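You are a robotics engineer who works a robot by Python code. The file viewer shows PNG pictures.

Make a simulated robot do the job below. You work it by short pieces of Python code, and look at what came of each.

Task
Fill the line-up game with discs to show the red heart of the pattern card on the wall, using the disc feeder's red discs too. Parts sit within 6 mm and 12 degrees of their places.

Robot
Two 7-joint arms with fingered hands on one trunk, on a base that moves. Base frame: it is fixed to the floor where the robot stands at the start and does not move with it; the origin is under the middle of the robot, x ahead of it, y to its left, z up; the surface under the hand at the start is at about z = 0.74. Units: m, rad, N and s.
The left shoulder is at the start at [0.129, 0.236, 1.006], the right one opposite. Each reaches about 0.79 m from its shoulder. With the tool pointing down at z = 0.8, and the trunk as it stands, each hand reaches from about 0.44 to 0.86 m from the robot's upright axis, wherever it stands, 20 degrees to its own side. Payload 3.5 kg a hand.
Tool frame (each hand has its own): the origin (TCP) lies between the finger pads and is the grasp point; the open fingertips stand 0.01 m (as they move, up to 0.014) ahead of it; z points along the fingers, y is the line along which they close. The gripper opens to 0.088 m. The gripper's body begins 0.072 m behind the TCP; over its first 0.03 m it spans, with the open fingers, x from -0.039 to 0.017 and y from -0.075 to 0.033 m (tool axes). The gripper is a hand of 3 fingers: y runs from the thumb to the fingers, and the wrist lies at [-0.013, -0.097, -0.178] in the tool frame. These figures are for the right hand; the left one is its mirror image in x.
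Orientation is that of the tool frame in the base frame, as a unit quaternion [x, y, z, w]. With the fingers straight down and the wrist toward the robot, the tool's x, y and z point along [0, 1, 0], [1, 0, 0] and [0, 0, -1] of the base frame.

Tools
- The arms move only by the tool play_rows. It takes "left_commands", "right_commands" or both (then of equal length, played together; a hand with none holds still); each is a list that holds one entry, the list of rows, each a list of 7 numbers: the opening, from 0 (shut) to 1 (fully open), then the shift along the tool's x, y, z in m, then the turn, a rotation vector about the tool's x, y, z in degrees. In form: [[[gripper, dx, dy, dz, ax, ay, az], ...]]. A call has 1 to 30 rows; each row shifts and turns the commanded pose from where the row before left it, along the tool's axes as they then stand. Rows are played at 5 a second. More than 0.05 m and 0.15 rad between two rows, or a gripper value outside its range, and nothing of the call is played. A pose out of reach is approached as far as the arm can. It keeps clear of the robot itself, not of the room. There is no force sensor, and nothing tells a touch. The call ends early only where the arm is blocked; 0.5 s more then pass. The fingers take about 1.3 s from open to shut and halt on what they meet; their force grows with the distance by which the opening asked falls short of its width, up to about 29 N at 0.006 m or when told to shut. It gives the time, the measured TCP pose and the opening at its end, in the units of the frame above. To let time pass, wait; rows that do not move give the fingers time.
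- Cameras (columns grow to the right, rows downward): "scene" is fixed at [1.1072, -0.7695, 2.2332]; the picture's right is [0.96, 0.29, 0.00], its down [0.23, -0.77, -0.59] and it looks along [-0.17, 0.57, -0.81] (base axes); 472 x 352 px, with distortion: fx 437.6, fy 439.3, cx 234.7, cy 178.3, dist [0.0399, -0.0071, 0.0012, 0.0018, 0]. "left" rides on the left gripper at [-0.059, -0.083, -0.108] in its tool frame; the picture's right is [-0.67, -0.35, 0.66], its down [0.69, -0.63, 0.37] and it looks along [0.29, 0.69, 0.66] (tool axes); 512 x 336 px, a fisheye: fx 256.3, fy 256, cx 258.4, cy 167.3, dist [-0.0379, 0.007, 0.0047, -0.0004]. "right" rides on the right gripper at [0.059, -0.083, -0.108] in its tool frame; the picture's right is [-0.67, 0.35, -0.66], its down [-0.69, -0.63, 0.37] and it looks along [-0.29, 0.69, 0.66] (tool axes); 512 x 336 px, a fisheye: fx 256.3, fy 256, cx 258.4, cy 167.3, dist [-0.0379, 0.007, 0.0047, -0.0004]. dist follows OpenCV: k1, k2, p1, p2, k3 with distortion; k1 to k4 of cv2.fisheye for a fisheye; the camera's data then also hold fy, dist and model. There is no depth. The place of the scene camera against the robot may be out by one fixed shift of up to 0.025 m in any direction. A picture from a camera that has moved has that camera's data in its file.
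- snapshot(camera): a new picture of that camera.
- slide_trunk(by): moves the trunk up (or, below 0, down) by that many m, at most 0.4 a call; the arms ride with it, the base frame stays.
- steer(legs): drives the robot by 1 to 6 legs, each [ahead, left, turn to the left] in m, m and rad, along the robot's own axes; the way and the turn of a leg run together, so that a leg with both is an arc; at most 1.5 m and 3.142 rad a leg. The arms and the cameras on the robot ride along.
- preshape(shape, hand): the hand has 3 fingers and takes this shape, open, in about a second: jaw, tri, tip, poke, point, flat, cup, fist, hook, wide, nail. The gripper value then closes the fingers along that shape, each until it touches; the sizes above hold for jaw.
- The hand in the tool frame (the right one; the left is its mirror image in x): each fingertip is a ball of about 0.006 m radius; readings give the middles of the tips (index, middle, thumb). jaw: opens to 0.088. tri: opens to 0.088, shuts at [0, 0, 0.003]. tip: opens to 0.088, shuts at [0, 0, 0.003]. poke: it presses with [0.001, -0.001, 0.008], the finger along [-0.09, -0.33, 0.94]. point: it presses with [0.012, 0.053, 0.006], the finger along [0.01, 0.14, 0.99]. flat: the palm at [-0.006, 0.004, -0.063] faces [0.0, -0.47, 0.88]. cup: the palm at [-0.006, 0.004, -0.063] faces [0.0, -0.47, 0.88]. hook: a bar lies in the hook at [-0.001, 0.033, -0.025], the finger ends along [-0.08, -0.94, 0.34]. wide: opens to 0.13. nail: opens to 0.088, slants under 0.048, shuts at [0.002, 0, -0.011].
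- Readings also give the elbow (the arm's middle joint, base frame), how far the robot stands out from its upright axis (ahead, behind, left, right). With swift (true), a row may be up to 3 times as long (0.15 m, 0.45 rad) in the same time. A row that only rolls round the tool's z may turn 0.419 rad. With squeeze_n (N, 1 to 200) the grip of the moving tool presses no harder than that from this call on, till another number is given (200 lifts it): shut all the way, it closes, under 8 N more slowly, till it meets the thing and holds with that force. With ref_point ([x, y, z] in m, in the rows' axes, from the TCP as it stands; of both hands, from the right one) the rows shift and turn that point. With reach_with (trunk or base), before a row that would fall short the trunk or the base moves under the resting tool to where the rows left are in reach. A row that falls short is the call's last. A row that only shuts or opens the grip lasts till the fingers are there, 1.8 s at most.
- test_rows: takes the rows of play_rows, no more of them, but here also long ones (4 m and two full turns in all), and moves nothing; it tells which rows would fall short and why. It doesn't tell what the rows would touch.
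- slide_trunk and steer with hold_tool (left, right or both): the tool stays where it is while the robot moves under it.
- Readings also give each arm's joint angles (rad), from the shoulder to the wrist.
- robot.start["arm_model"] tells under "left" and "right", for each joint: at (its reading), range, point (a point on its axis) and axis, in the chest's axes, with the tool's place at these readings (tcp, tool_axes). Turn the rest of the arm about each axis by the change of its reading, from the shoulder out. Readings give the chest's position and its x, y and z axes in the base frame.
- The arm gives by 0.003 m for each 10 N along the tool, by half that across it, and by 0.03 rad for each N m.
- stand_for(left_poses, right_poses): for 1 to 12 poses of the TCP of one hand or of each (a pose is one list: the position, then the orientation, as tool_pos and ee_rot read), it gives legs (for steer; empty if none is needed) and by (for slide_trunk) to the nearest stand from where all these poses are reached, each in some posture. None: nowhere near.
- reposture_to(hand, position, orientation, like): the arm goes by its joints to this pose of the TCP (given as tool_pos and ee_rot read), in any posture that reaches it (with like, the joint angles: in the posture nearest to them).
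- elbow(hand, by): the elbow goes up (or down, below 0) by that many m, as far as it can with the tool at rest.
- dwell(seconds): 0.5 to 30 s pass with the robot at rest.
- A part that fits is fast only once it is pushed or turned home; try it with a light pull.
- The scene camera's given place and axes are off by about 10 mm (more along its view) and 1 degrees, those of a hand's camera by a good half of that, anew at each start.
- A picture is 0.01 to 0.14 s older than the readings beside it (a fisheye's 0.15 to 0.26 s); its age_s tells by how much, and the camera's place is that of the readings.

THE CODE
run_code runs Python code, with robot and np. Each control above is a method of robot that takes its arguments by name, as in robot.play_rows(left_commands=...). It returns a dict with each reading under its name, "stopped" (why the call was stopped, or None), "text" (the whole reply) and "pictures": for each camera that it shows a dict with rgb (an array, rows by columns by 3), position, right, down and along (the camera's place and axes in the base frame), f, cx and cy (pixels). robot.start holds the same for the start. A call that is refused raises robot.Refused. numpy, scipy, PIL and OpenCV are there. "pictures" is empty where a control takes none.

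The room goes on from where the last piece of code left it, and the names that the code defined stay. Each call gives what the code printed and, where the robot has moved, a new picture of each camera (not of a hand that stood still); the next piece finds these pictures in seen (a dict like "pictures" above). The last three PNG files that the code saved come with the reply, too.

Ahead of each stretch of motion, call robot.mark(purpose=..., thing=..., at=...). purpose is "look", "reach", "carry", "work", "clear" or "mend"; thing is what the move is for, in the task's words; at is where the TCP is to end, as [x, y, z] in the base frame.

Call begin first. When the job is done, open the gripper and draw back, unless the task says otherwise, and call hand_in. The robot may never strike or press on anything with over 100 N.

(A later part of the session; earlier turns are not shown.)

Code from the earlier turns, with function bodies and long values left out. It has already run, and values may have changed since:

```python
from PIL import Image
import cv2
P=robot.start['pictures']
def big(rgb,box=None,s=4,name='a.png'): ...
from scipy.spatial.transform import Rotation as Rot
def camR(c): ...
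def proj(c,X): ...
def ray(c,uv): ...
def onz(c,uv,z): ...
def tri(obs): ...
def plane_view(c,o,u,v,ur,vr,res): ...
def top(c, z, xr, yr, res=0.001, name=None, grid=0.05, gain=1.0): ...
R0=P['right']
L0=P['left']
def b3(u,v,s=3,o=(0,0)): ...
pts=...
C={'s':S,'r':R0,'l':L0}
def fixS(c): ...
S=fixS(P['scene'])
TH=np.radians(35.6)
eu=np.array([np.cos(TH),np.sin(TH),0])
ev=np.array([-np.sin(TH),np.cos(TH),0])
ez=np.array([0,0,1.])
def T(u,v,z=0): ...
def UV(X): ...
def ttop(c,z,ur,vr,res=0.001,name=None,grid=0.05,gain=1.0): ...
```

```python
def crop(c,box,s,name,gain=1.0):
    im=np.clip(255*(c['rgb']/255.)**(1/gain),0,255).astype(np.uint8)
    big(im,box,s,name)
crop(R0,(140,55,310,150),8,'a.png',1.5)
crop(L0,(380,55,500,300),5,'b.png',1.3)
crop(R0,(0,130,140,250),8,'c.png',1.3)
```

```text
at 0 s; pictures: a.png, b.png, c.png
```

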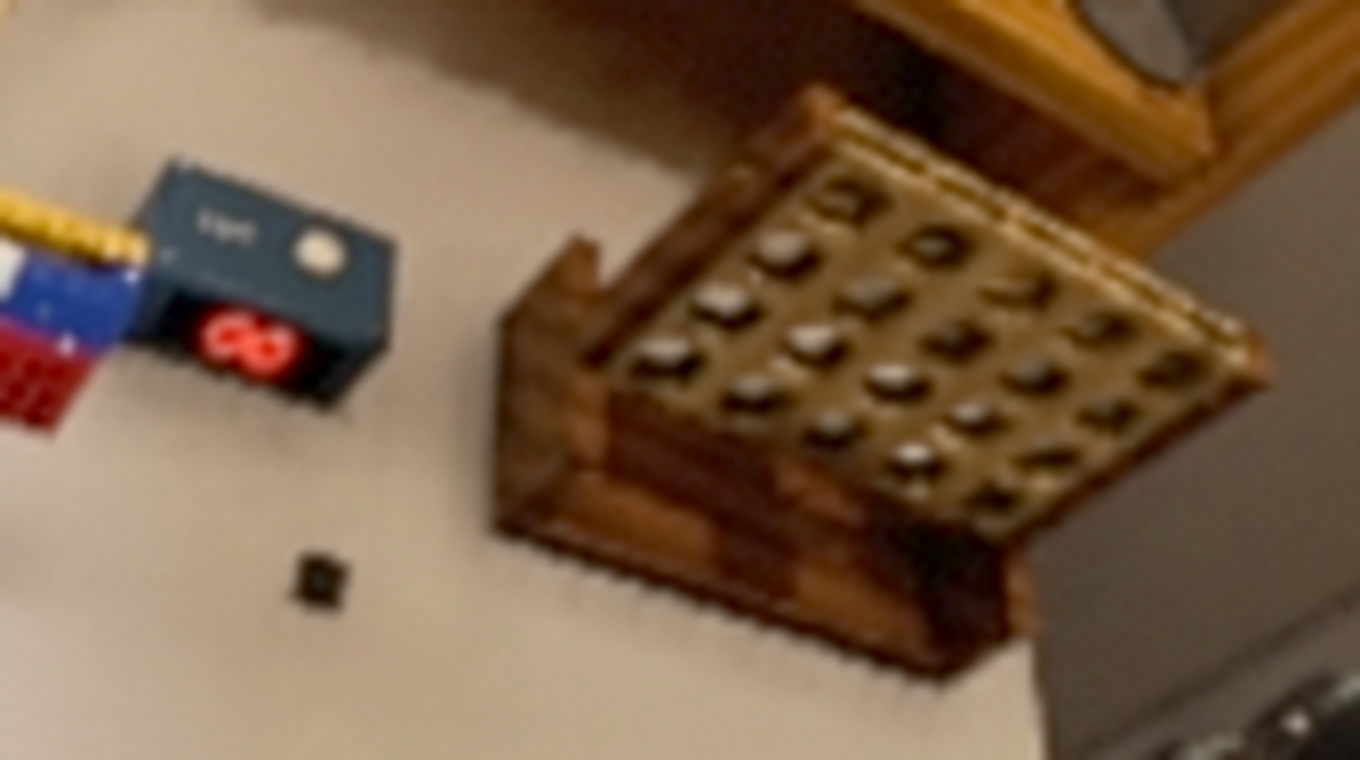

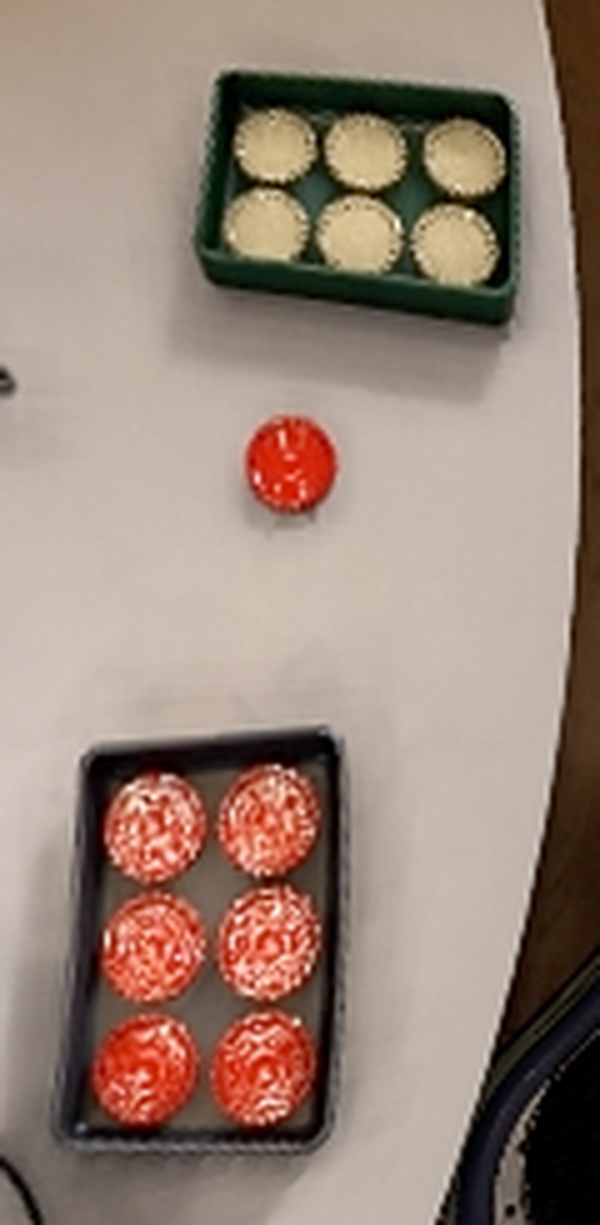

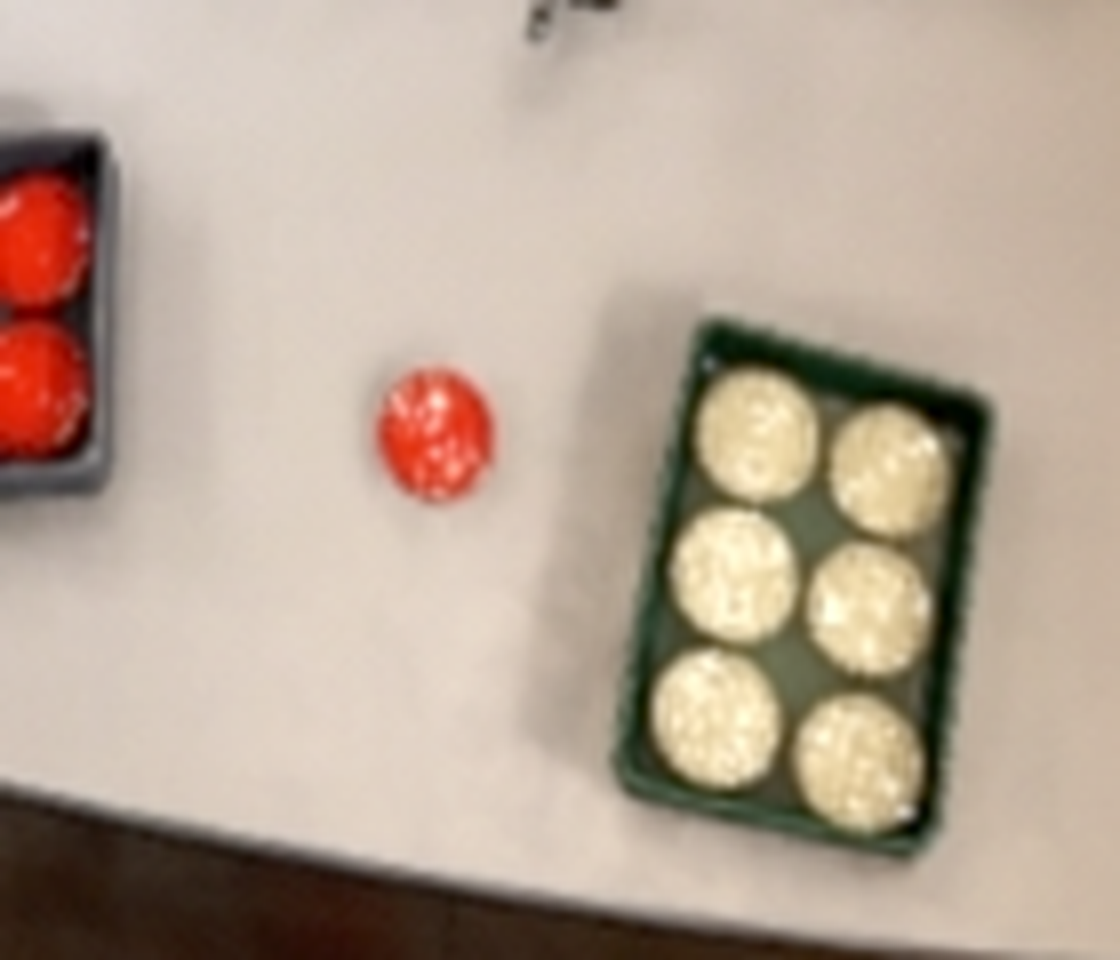

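```python
def sh(name,obs):
    X,e=tri(obs);print(name,np.round(UV(X),4),e);return X
# cream discs
rc=[(757,435),(889,470),(735,574),(869,609),(715,717),(860,761)]
lc=[(267,227),(275,146),(360,234),(366,151),(455,244),(463,157)]
for a,b in zip(rc,lc): sh('cream',[(R0,b3(*a,8,(0,130))),(L0,b3(*b,5,(380,55)))])
sh('redA',[(R0,b3(436,435,8,(0,130))),(L0,b3(291,464,5,(380,55)))])
sh('red t1',[(R0,b3(35,241,8,(0,130))),(L0,b3(155,826,5,(380,55)))])
sh('red t2',[(R0,b3(30,388,8,(0,130))),(L0,b3(269,821,5,(380,55)))])
sh('green rim',[(R0,b3(705,320,8,(0,130))),(L0,b3(197,248,5,(380,55)))])
sh('green rim',[(R0,b3(993,402,8,(0,130))),(L0,b3(221,73,5,(380,55)))])
sh('black rim',[(R0,b3(110,135,8,(0,130))),(L0,b3(87,748,5,(380,55)))])
sh('game TL',[(R0,b3(822,103,8,(140,55))),(S,b3(508,315,10,(190,180)))])
sh('game TR',[(R0,b3(1253,362,8,(140,55))),(S,b3(700,810,10,(190,180)))])
sh('game base FL',[(R0,b3(497,528,8,(140,55))),(L0,b3(1039,77))])
crop(R0,(0,35,200,145),7,'a.png',1.4)
crop(L0,(270,10,400,220),6,'b.png',1.4)
```

```text
cream [ 0.4433 -0.2916  0.7463] [array([-0.3,  0.8]), array([-0.8, -0.4])]
cream [ 0.4407 -0.3275  0.7472] [array([-0.3,  0.7]), array([-0.7, -0.3])]
cream [ 0.4073 -0.2896  0.7474] [array([-0.4,  0.9]), array([-1. , -0.5])]
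cream [ 0.4041 -0.3249  0.7489] [array([-0.3,  0.8]), array([-0.8, -0.4])]
cream [ 0.3713 -0.2871  0.7488] [array([-0.5,  1.2]), array([-1.3, -0.7])]
cream [ 0.3662 -0.3245  0.7487] [array([-0.5,  1.1]), array([-1.2, -0.6])]
redA [ 0.4299 -0.2061  0.735 ] [array([-0.5,  1.1]), array([-1.2, -0.7])]
red t1 [ 0.4547 -0.0815  0.7326] [array([-0.7,  1.3]), array([-1.5, -1. ])]
red t2 [ 0.418  -0.0904  0.7329] [array([-0.9,  1.7]), array([-1.9, -1.3])]
green rim [ 0.4665 -0.2734  0.7577] [array([-0.1,  0.3]), array([-0.3, -0.1])]
green rim [ 0.4596 -0.3515  0.7604] [array([-0.1,  0.2]), array([-0.3, -0.1])]
black rim [ 0.4809 -0.0989  0.7455] [array([-0.6,  1.3]), array([-1.4, -0.8])]
game TL [ 0.7198 -0.5484  0.9252] [array([0.2, 0.9]), array([ 0.3, -0.5])]
game TR [ 0.7155 -0.7455  0.9198] [array([-0. , -0.1]), array([-0. ,  0.1])]
game base FL [ 0.6797 -0.5501  0.7389] [array([ 0.3, -0.6]), array([0.6, 0.3])]
at 0 s; pictures: a.png, b.png
```

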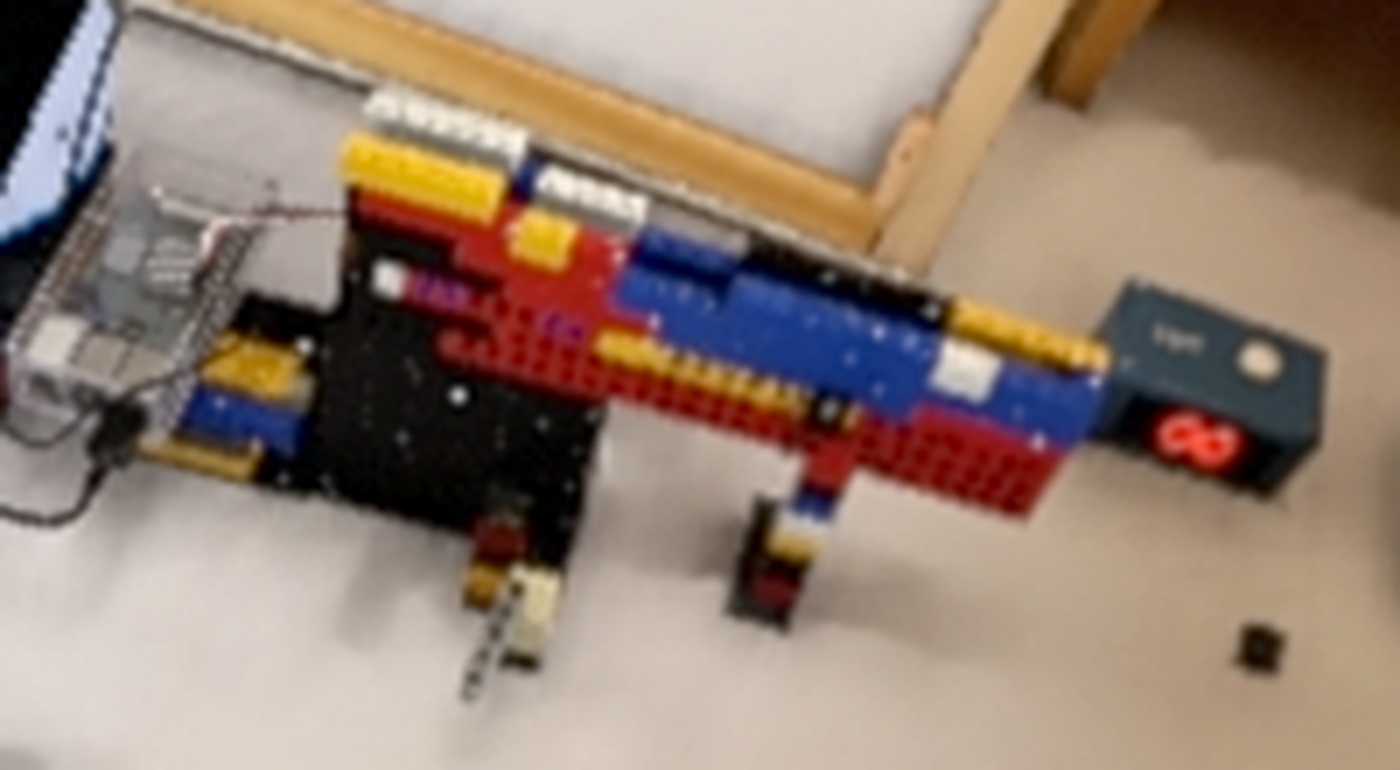

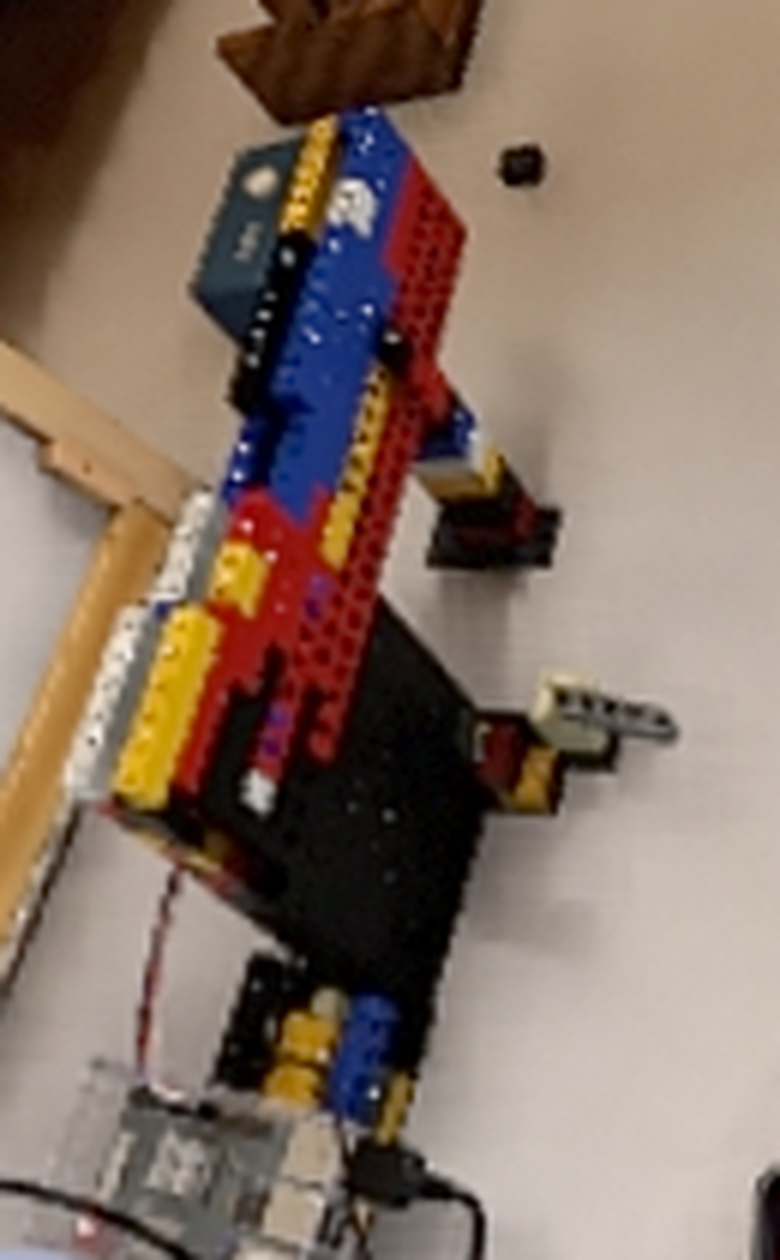

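```python
ra=lambda u,v:(R0,b3(u,v,7,(0,35)));lb=lambda u,v:(L0,b3(u,v,6,(270,10)))
sh('end bottom',[ra(1030,517),lb(466,232)])
sh('end top',[ra(1105,378),lb(372,105)])
sh('end top back',[ra(1106,350),lb(325,118)])
sh('start top',[ra(348,148),lb(128,795)])
sh('foot',[ra(730,610),lb(552,565)])
sh('tech',[ra(470,692),lb(672,732)])
print('box green',UV(onz(S,b3(227,545,8,(100,50)),0.775)),'knob',UV(onz(S,b3(211,483,8,(100,50)),0.785)))
AM=robot.start['arm_model']
def FKc(hand,q):
    m=AM[hand];R=np.eye(3);t=np.zeros(3);pts=[];axs=[]
    for i in range(7):
        p=R@np.array(m['point'][i])+t;a=R@np.array(m['axis'][i]);a/=np.linalg.norm(a)
        pts.append(p);axs.append(a)
        Ri=Rot.from_rotvec(a*(q[i]-m['at'][i])).as_matrix()
        R=Ri@R;t=Ri@(t-p)+p
    return R@np.array(m['tcp'])+t,R@np.array(m['tool_axes']).T,np.array(pts),np.array(axs)
st=robot.start
Cc=np.array(st['chest axes']).T;cp=np.array(st['chest position'])
for h in('left','right'):
    p,R,pts,axs=FKc(h,st[h+'_joint angles']);print(h,Cc@p+cp,st[h+'_tool_pos']);print(np.round(pts@Cc.T+cp,3));print('in tool',np.round((pts-p)@R,3),np.round(axs[6]@R,3))
    p,R,pts,axs=FKc(h,np.zeros(7));print(np.round(pts,3),np.round(axs,2),p,np.round(R,2))
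print(st['text'])
```

```text
end bottom [ 0.6029 -0.3685  0.8172] [array([ 0.2, -0.5]), array([0.5, 0.2])]
end top [ 0.6041 -0.3657  0.8812] [array([-0.1,  0.4]), array([-0.4, -0.1])]
end top back [ 0.6203 -0.366   0.8784] [array([ 0.4, -0.9]), array([0.9, 0.3])]
start top [ 0.6196 -0.1334  0.8688] [array([ 0.4, -1. ]), array([1.2, 0.5])]
foot [ 0.5958 -0.2895  0.7331] [array([-0.1,  0.3]), array([-0.3, -0.1])]
tech [ 0.5287 -0.2127  0.7627] [array([-0.2,  0.5]), array([-0.6, -0.2])]
box green [[0.42949099 0.177207   0.775     ]] knob [[0.4301283  0.21856771 0.785     ]]
left [0.39332556 0.26246059 1.03043415] [0.3975, 0.2615, 1.0298]
[[0.105 0.174 0.996]
 [0.128 0.236 1.005]
 [0.137 0.323 1.03 ]
 [0.176 0.516 1.109]
 [0.225 0.448 1.155]
 [0.296 0.275 1.208]
 [0.329 0.275 1.164]]
in tool [[-0.089 -0.289  0.033]
 [-0.026 -0.265  0.025]
 [ 0.06  -0.257 -0.   ]
 [ 0.254 -0.217 -0.079]
 [ 0.185 -0.168 -0.125]
 [ 0.013 -0.097 -0.178]
 [ 0.013 -0.064 -0.134]] [ 0.    -0.602 -0.799]
[[ 0.036  0.172  0.   ]
 [ 0.036  0.24   0.   ]
 [ 0.036  0.24  -0.09 ]
 [ 0.066  0.24  -0.301]
 [ 0.038  0.24  -0.392]
 [ 0.038  0.24  -0.587]
 [ 0.039  0.24  -0.642]] [[ 0.   -0.96 -0.3 ]
 [ 1.    0.    0.  ]
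 [-0.   -0.    1.  ]
 [ 0.   -1.   -0.  ]
 [-0.   -0.    1.  ]
 [-0.   -0.87  0.5 ]
 [-0.   -0.    1.  ]] [ 0.00943869  0.22764393 -0.78705063] [[-0.   0.8 -0.6]
 [ 1.   0.   0. ]
 [ 0.  -0.6 -0.8]]
right [ 0.45063813 -0.108612    1.13681873] [0.4553, -0.1086, 1.1336]
[[ 0.105 -0.172  0.997]
 [ 0.125 -0.228  1.027]
 [ 0.172 -0.283  1.082]
 [ 0.291 -0.387  1.225]
 [ 0.323 -0.308  1.268]
 [ 0.353 -0.121  1.314]
 [ 0.386 -0.121  1.27 ]]
in tool [[-0.063 -0.346  0.139]
 [-0.12  -0.326  0.109]
 [-0.174 -0.279  0.054]
 [-0.278 -0.16  -0.088]
 [-0.199 -0.128 -0.131]
 [-0.013 -0.097 -0.178]
 [-0.013 -0.064 -0.134]] [0.    0.602 0.799]
[[ 0.036 -0.174  0.   ]
 [ 0.036 -0.241  0.   ]
 [ 0.036 -0.241 -0.09 ]
 [ 0.066 -0.241 -0.301]
 [ 0.038 -0.241 -0.392]
 [ 0.038 -0.241 -0.587]
 [ 0.038 -0.241 -0.642]] [[-0.   -0.96  0.29]
 [-1.   -0.   -0.  ]
 [ 0.    0.   -1.  ]
 [ 0.   -1.   -0.  ]
 [ 0.    0.   -1.  ]
 [ 0.   -0.87 -0.5 ]
 [ 0.    0.   -1.  ]] [ 0.00939793 -0.22782995 -0.78726198] [[-0.   0.8 -0.6]
 [ 1.   0.   0. ]
 [ 0.  -0.6 -0.8]]
clock: 0.0
left_tool_pos: [0.3975, 0.2615, 1.0298]
left_ee_rot: [0.707, 0.707, -0.001, -0.001]
left_opening: 0.088
left_shape: jaw
left_fingertips: [[-0.0045, 0.049, 0.0018], [0.0089, 0.05, 0.0031], [-0.0008, -0.0498, 0.001]]
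left_joint angles: [1.375, 1.871, -0.197, 2.402, 2.428, -1.908, 1.71]
left_elbow: [0.177, 0.5129, 1.1114]
right_tool_pos: [0.4553, -0.1086, 1.1336]
right_ee_rot: [0.707, 0.707, -0.002, -0.001]
right_opening: 0.0876
right_shape: jaw
right_fingertips: [[0.0053, 0.0494, 0.0018], [-0.0091, 0.0502, 0.0035], [-0.0003, -0.0498, 0.001]]
right_joint angles: [2.641, 1.22, -1.354, 1.93, 2.485, -2.051, 1.986]
right_elbow: [0.2894, -0.3875, 1.225]
trunk travel left (down, up): [-0.1, 0.355]
robot x, y, heading: [0.0012, 0.0023, 0.006]
stands out: [0.52, 0.255, 0.583, 0.447]
chest position: [0.0706, 0.0015, 1.008]
chest axes: [[0.945, -0.0002, -0.327], [0.0, 1.0, -0.0007], [0.327, 0.0006, 0.945]]
at 0 s; pictures: none, as the robot has not moved
```

```python
def sv(im,name,gain=1.0):
    Image.fromarray(np.clip(255*(im/255.)**(1/gain),0,255).astype(np.uint8)).save(name)
a=plane_view(R0,T(0.70,0,0),-ev,-ez,(0.39,0.51),(-0.80,-0.72),0.0002)
b=plane_view(R0,T(0,0,0.785),-ev,-eu,(0.39,0.51),(-0.77,-0.69),0.0002)
c=plane_view(L0,T(0,0,0.785),-ev,-eu,(0.39,0.51),(-0.77,-0.69),0.0002)
d=plane_view(S,T(0,0,0.785),-ev,-eu,(0.39,0.51),(-0.77,-0.69),0.0002)
sv(np.vstack([np.hstack([a,b]),np.hstack([c,d])]),'a.png',1.2)
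a=plane_view(R0,T(0.603,0,0),-ev,-ez,(0.05,0.42),(-0.92,-0.72),0.0003)
b=plane_view(L0,T(0.603,0,0),-ev,-ez,(0.05,0.42),(-0.92,-0.72),0.0003)
sv(np.vstack([a,b]),'b.png',1.4)
Xw=sh('card pin',[(S,b3(102,533,6,(320,0))),(L0,b3(316,57))])
uw=UV(Xw)[0]
sv(plane_view(S,T(uw,0,0),-ev,-ez,(0.1,0.85),(-1.7,-1.15),0.0006),'c.png',1.3)
```

```text
card pin [ 1.1227 -0.3648  1.2231] [array([ 0.1, -2.3]), array([ 2.4, -0.6])]
at 0 s; pictures: a.png, b.png, c.png
```

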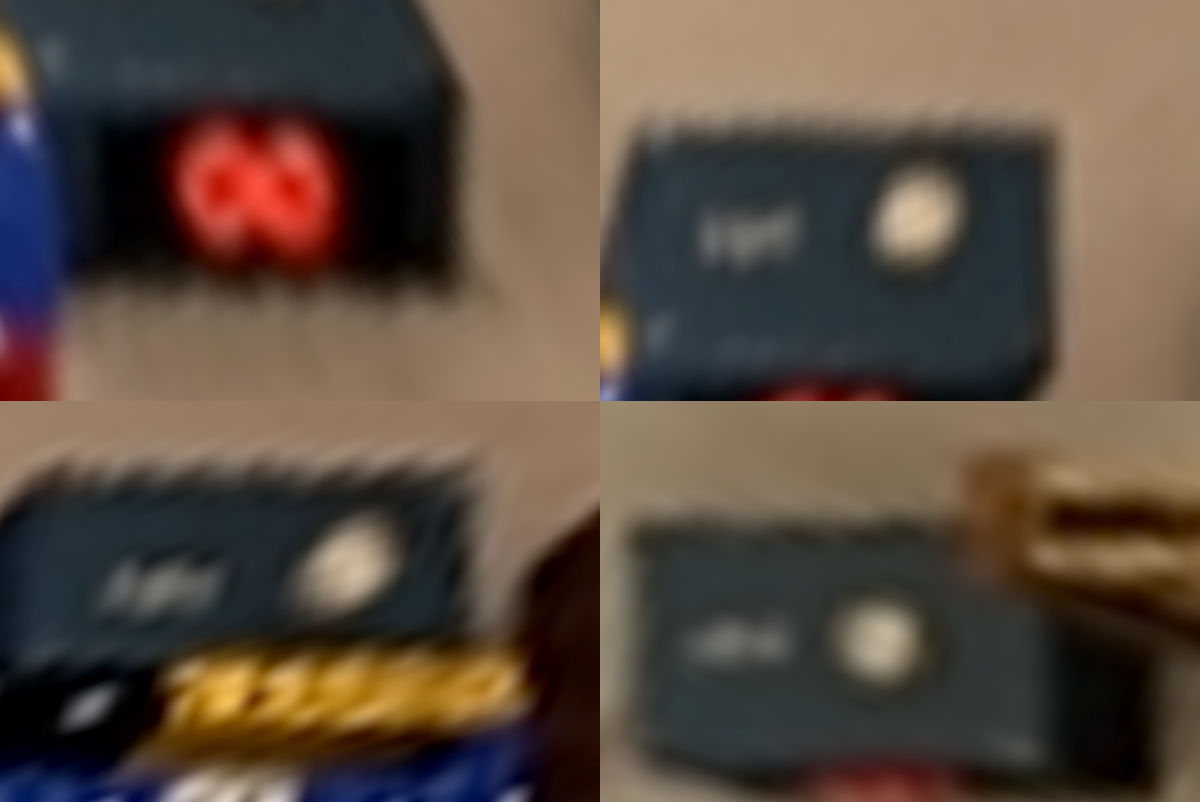

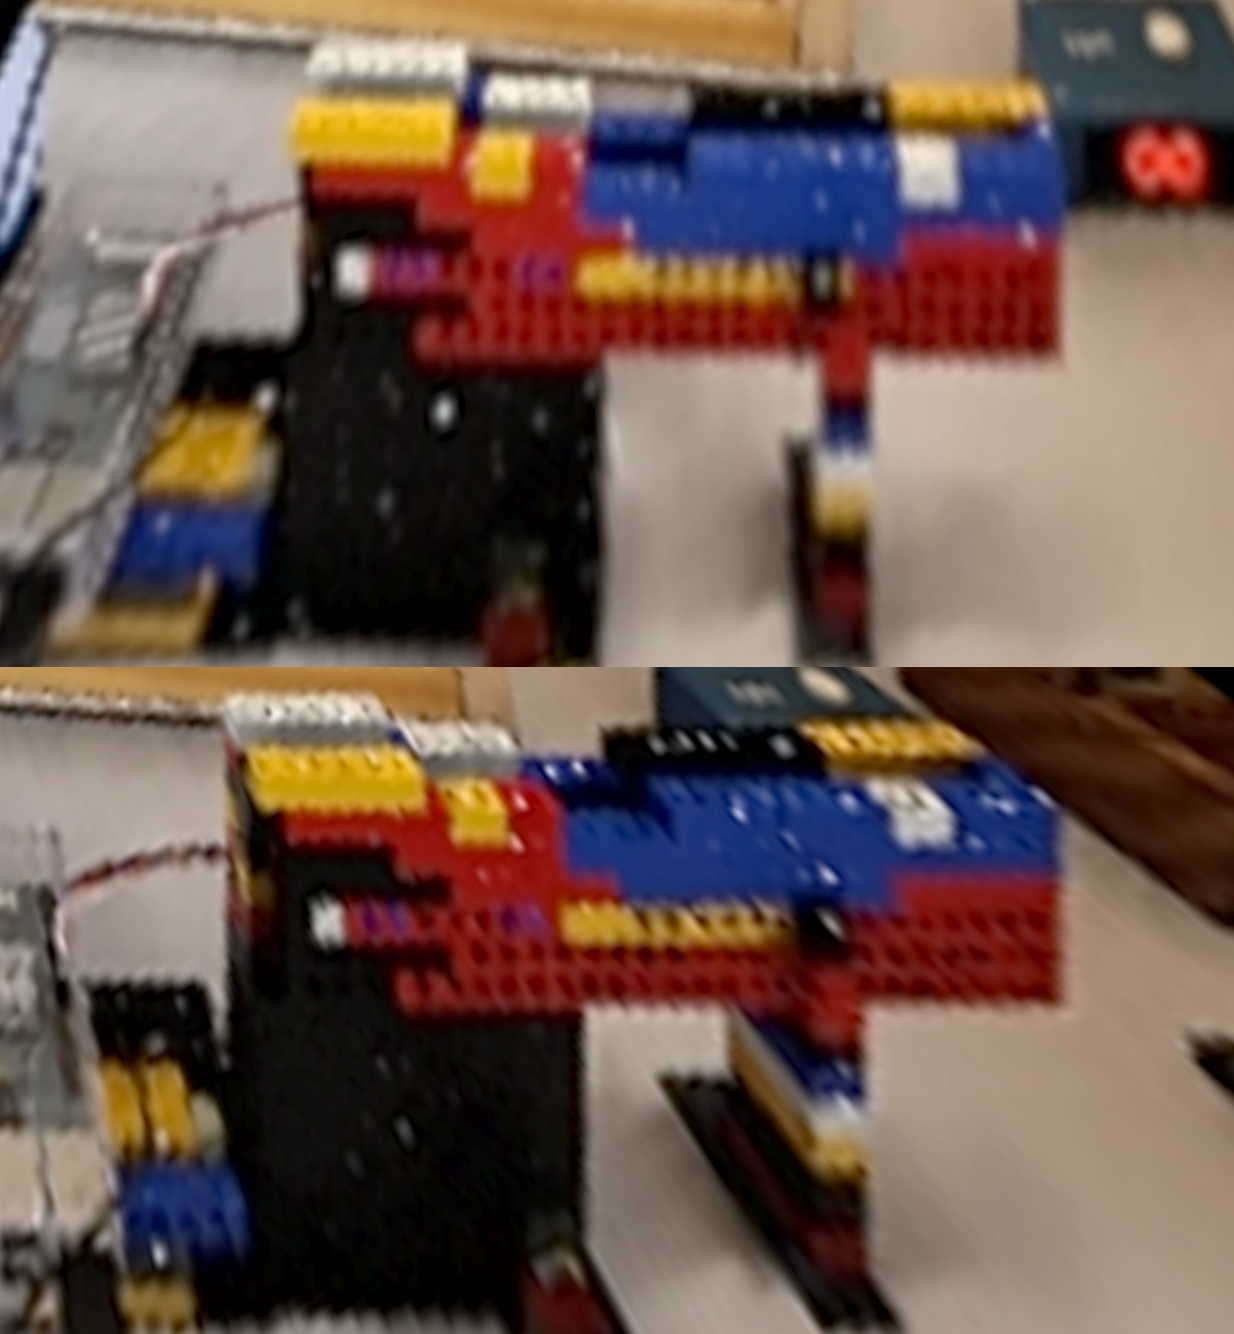

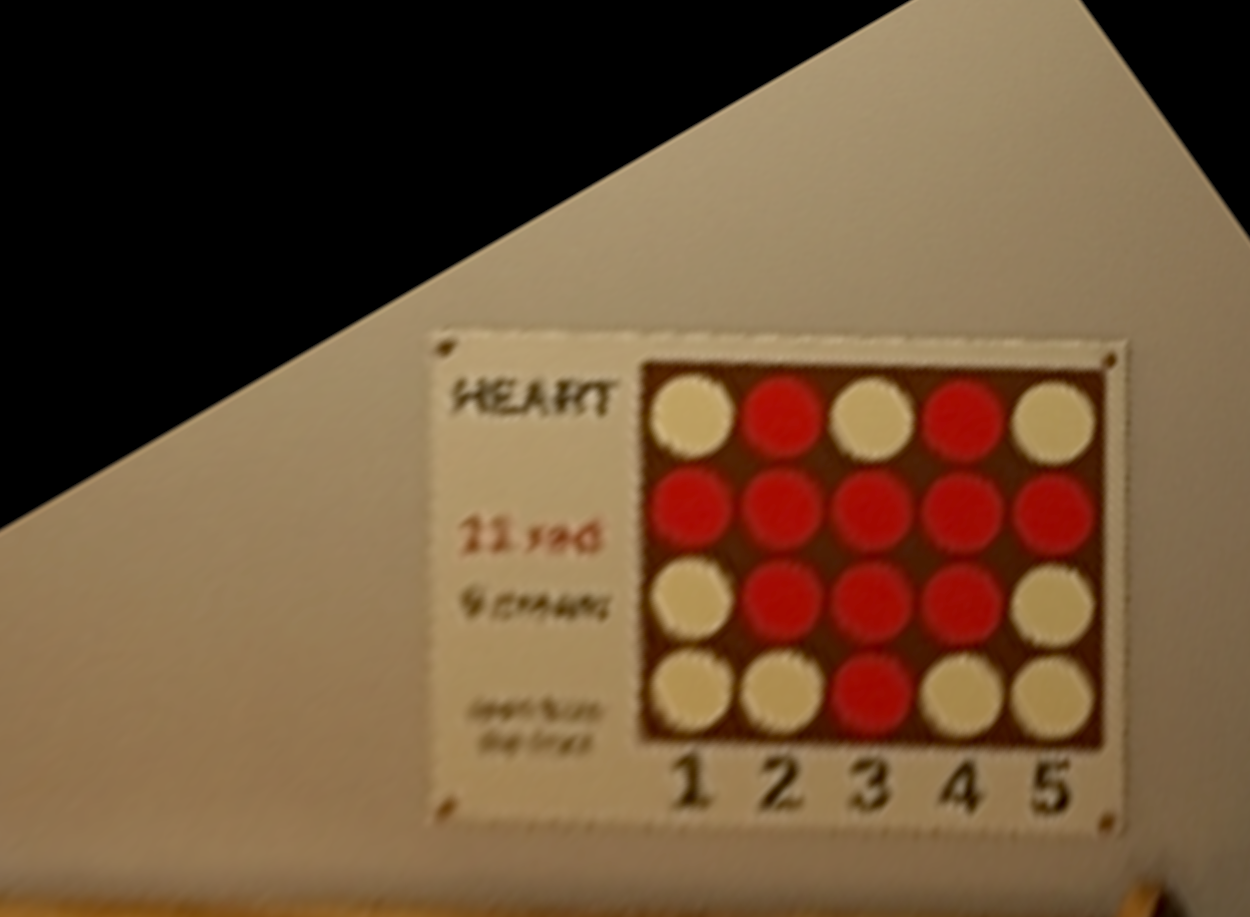

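```python
a=top(S,0.25,(-0.5,0.7),(-0.6,0.6),0.0015,None,0.1,1.8)
b=top(S,0.6,(-0.5,0.7),(-0.6,0.6),0.0015,None,0.1,1.8)
Image.fromarray(np.hstack([a,b])).save('a.png')
from scipy.spatial.transform import Slerp
cur=dict(robot.start)
CMD={}
def upd(r):
    for k,v in r.items():
        if k not in('pictures',): cur[k]=v
def meas(h): return np.array(cur[h+'_tool_pos'],float),Rot.from_quat(cur[h+'_ee_rot'])
def sync(h=None):
    for k in ([h] if h else ['left','right']): CMD[k]=meas(k)
sync()
GR={'left':1.0,'right':1.0}
def rows_from(h,poses,start=None):
    p,R=start or CMD[h];out=[]
    for (q,Q,g) in poses:
        d=R.inv().apply(q-p);w=np.degrees((R.inv()*Q).as_rotvec())
        out.append([float(g)]+[float(x) for x in d]+[float(x) for x in w]);p,R=q,Q
    return out
def seg(p0,R0_,g0,p1,R1,g1,dp=0.045,da=0.14,n=None):
    a=(R0_.inv()*R1).magnitude();n=n or max(1,int(np.ceil(max(np.linalg.norm(p1-p0)/dp,a/da))))
    w=(R0_.inv()*R1).as_rotvec()
    return [(p0+(p1-p0)*k/n,R0_*Rot.from_rotvec(w*k/n),g0+(g1-g0)*k/n) for k in range(1,n+1)]
def Rzy(z,y):
    z=np.array(z,float);z/=np.linalg.norm(z);y=np.array(y,float);y=y-z*(y@z);y/=np.linalg.norm(y)
    return Rot.from_matrix(np.c_[np.cross(y,z),y,z])
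def Rdown(yaw_deg):  # yaw of tool y from the table normal, to the left
    a=np.radians(yaw_deg);return Rzy(-ez,np.cos(a)*eu+np.sin(a)*ev)
print(robot.stand_for(right_poses=[list(T(0.72,-0.645,0.94))+list(Rzy(eu,-ev).as_quat()),list(T(0.40,-0.31,0.75))+list(Rdown(-45).as_quat()),list(T(0.42,-0.04,0.75))+list(Rdown(-45).as_quat())])['text'])
```

```text
legs: [[0.0, -0.075, 0.0], [0.0, 0.0, 0.524]]
by: -0.1
at 0 s; pictures: scene, a.png
```

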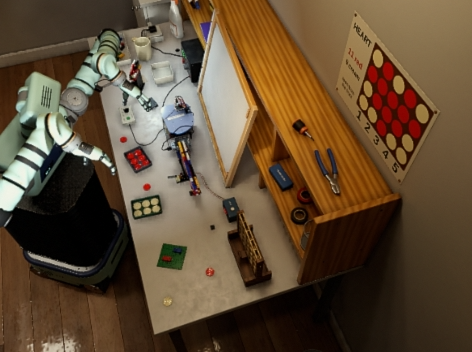

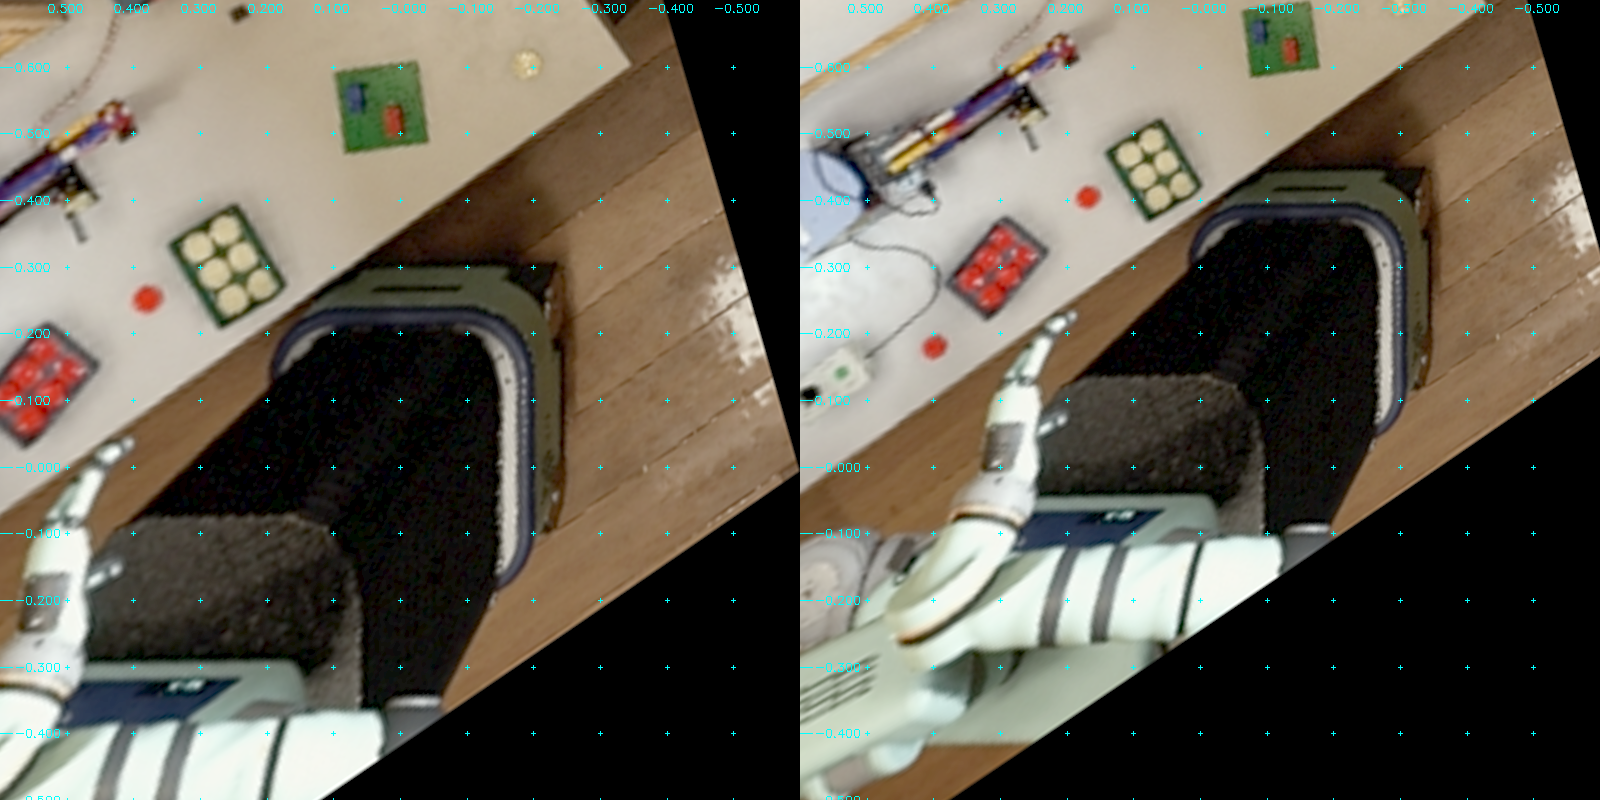

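```python
robot.mark(purpose='reach',thing="disc feeder's control box",at=[float(x) for x in T(0.397,0.26,1.03)])
r=robot.steer(legs=[[0,0,0.615]]);upd(r);sync();print(r['text'])
```

```text
clock: 2.2
left_tool_pos: [0.1684, 0.4437, 1.0288]
left_ee_rot: [0.455, 0.891, -0.001, 0.0]
left_opening: 0.088
left_shape: jaw
left_fingertips: [[-0.0045, 0.049, 0.0018], [0.0089, 0.05, 0.0031], [-0.0008, -0.0498, 0.001]]
left_joint angles: [1.379, 1.868, -0.199, 2.4, 2.431, -1.915, 1.716]
left_elbow: [-0.1604, 0.5226, 1.1111]
right_tool_pos: [0.4321, 0.1798, 1.1367]
right_ee_rot: [0.454, 0.891, -0.002, 0.001]
right_opening: 0.0877
right_shape: jaw
right_fingertips: [[0.0053, 0.0494, 0.0018], [-0.0091, 0.0502, 0.0035], [-0.0003, -0.0498, 0.001]]
right_joint angles: [2.642, 1.218, -1.354, 1.929, 2.487, -2.053, 1.986]
right_elbow: [0.4657, -0.1413, 1.2254]
trunk travel left (down, up): [-0.1, 0.355]
robot x, y, heading: [0.0021, -0.002, 0.63]
stands out: [0.519, 0.249, 0.582, 0.447]
chest position: [0.0581, 0.0429, 1.0086]
chest axes: [[0.765, 0.5548, -0.327], [-0.5872, 0.8094, -0.0003], [0.2645, 0.1923, 0.945]]
at 2 s; pictures: scene, right, left
```

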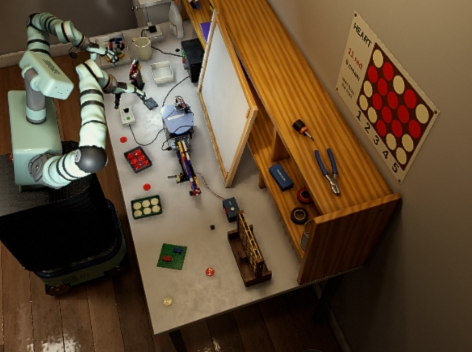

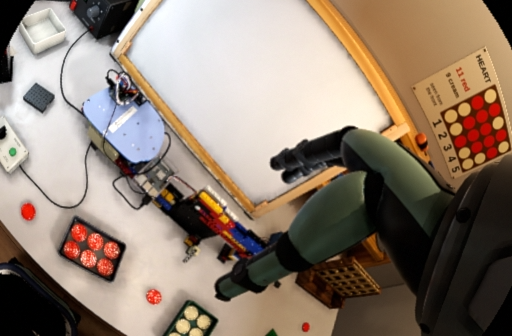

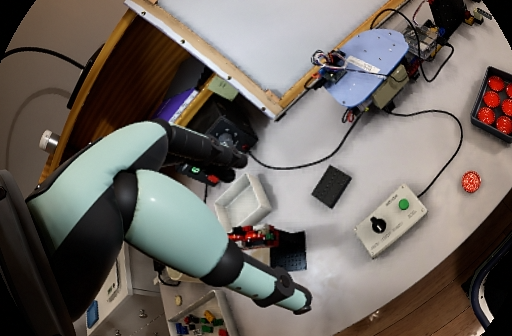

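```python
L1=seen['left'];R1=seen['right'];S1=fixS(seen['scene'])
ttop(L1,0.775,(0.36,0.50),(0.12,0.30),0.00015,'a.png',0,1.0)
ttop(L1,0.735,(0.3,0.9),(-0.2,0.9),0.0007,'b.png',0.1,1.1)
ttop(R1,0.735,(0.3,0.9),(-0.6,0.6),0.0007,'c.png',0.1,1.1);
```

```text
at 2 s; pictures: a.png, b.png, c.png
```

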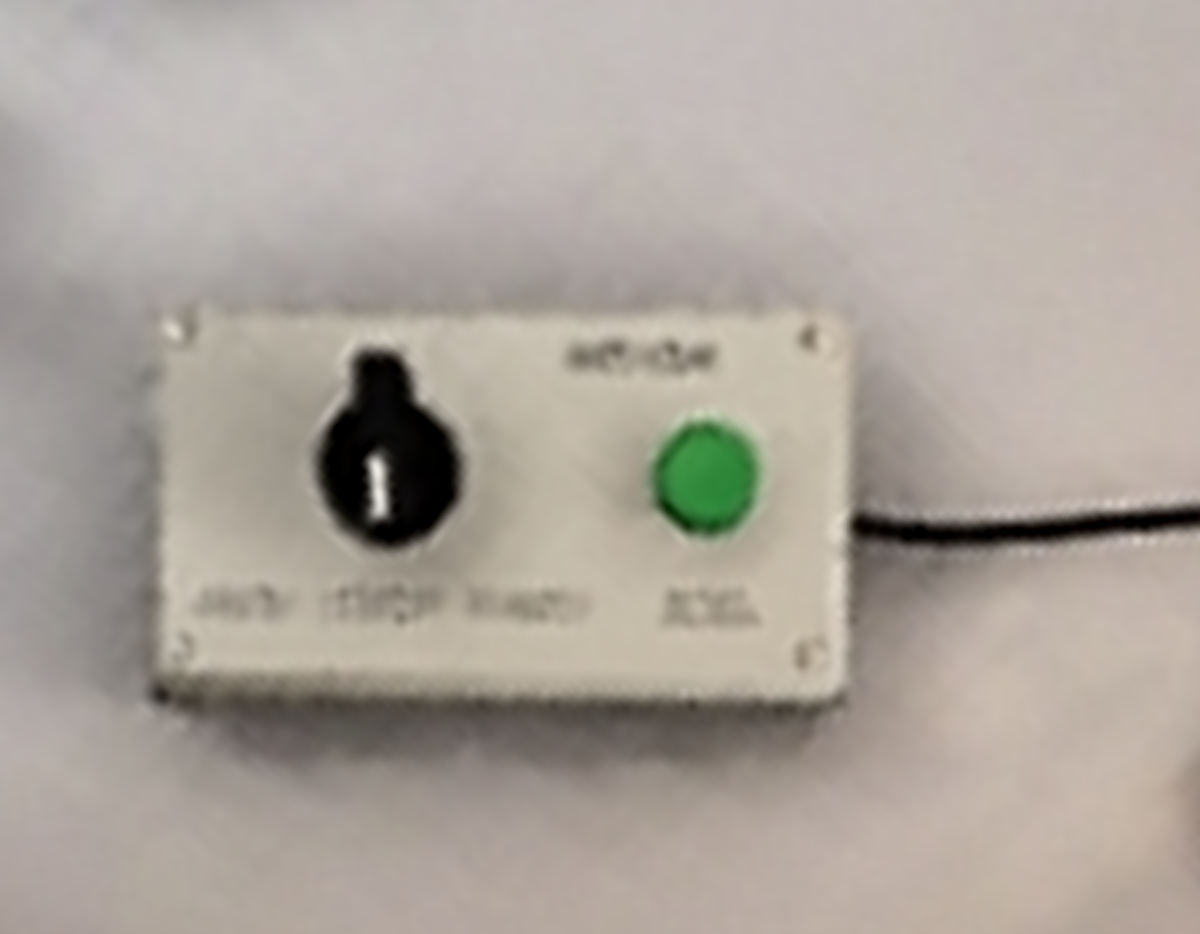

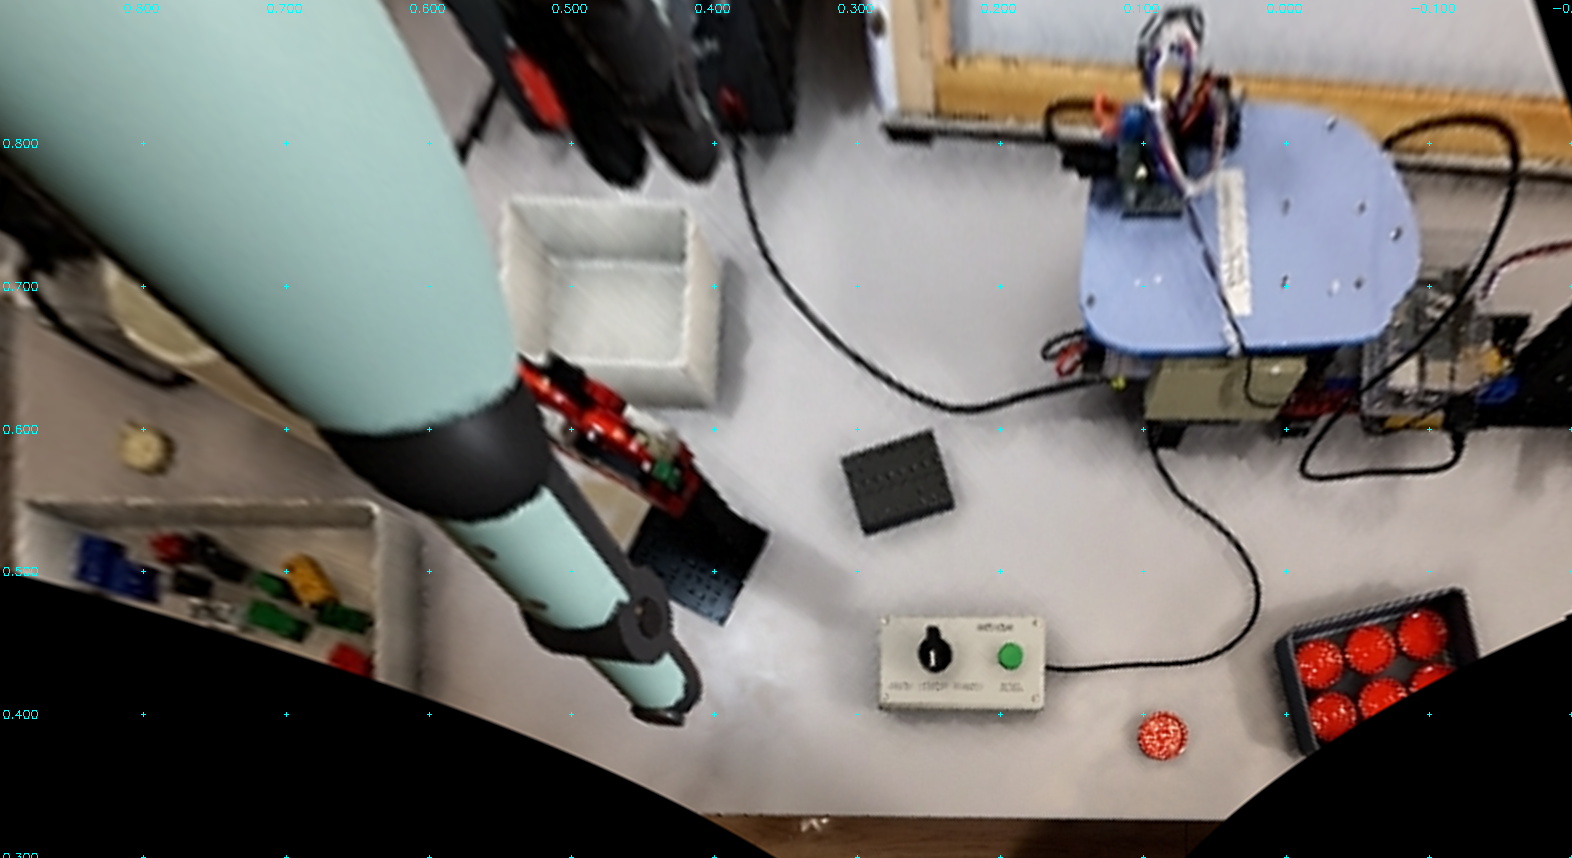

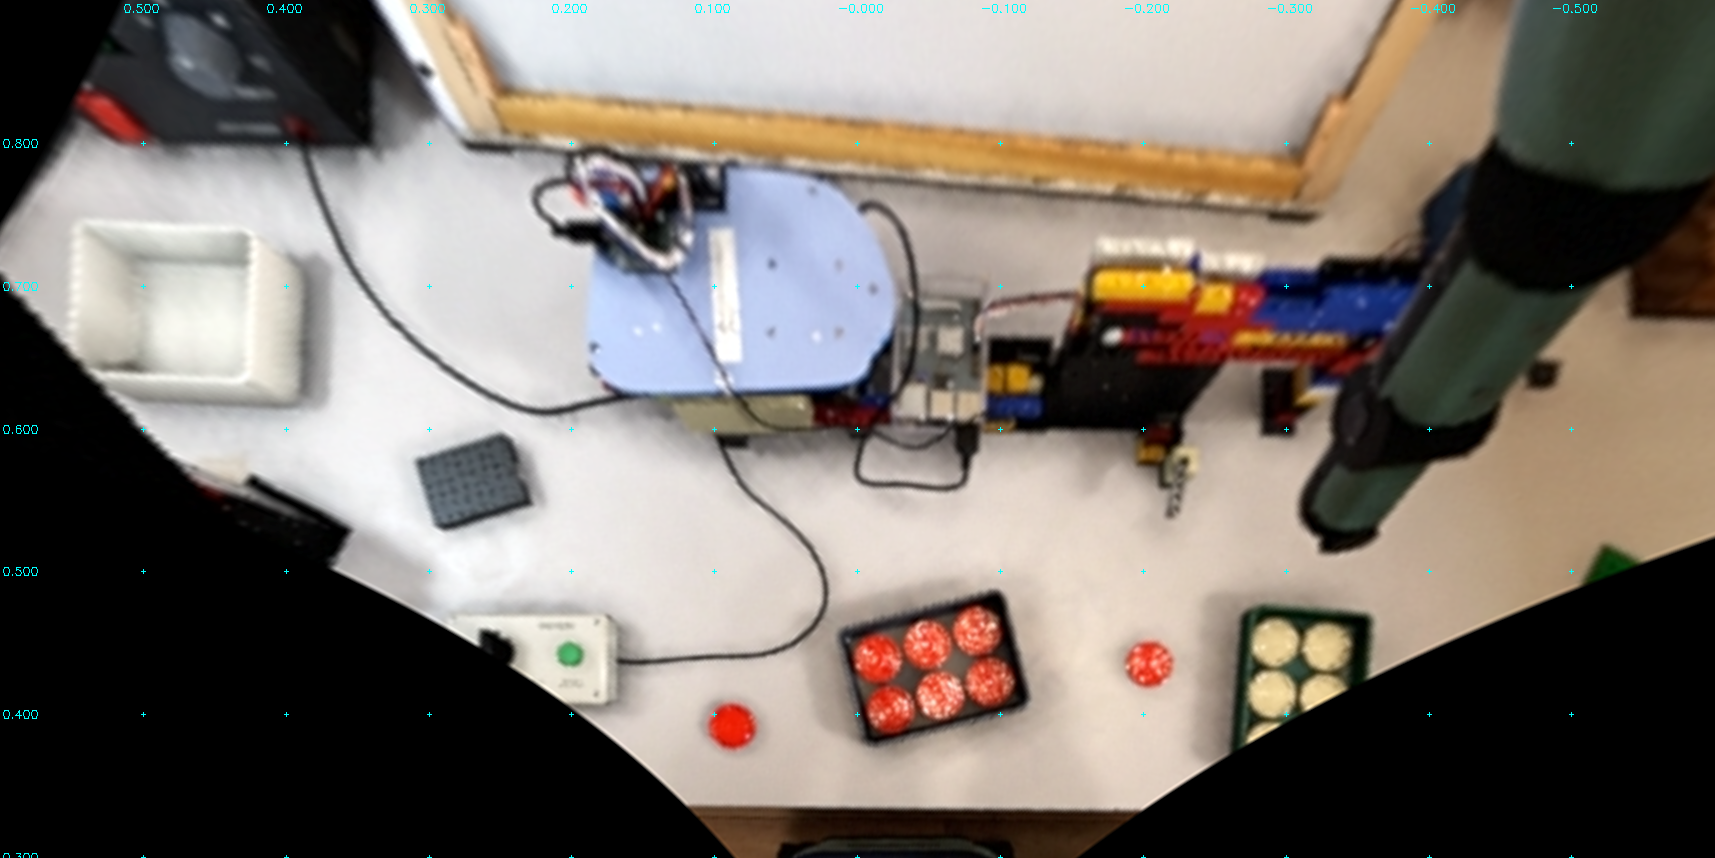

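```python
crop(L1,(200,160,330,290),9,'a.png',1.5)
crop(S1,(100,25,180,115),13,'b.png',1.3)
crop(R1,(0,0,180,180),6,'c.png',1.2)
```

```text
at 2 s; pictures: a.png, b.png, c.png
```

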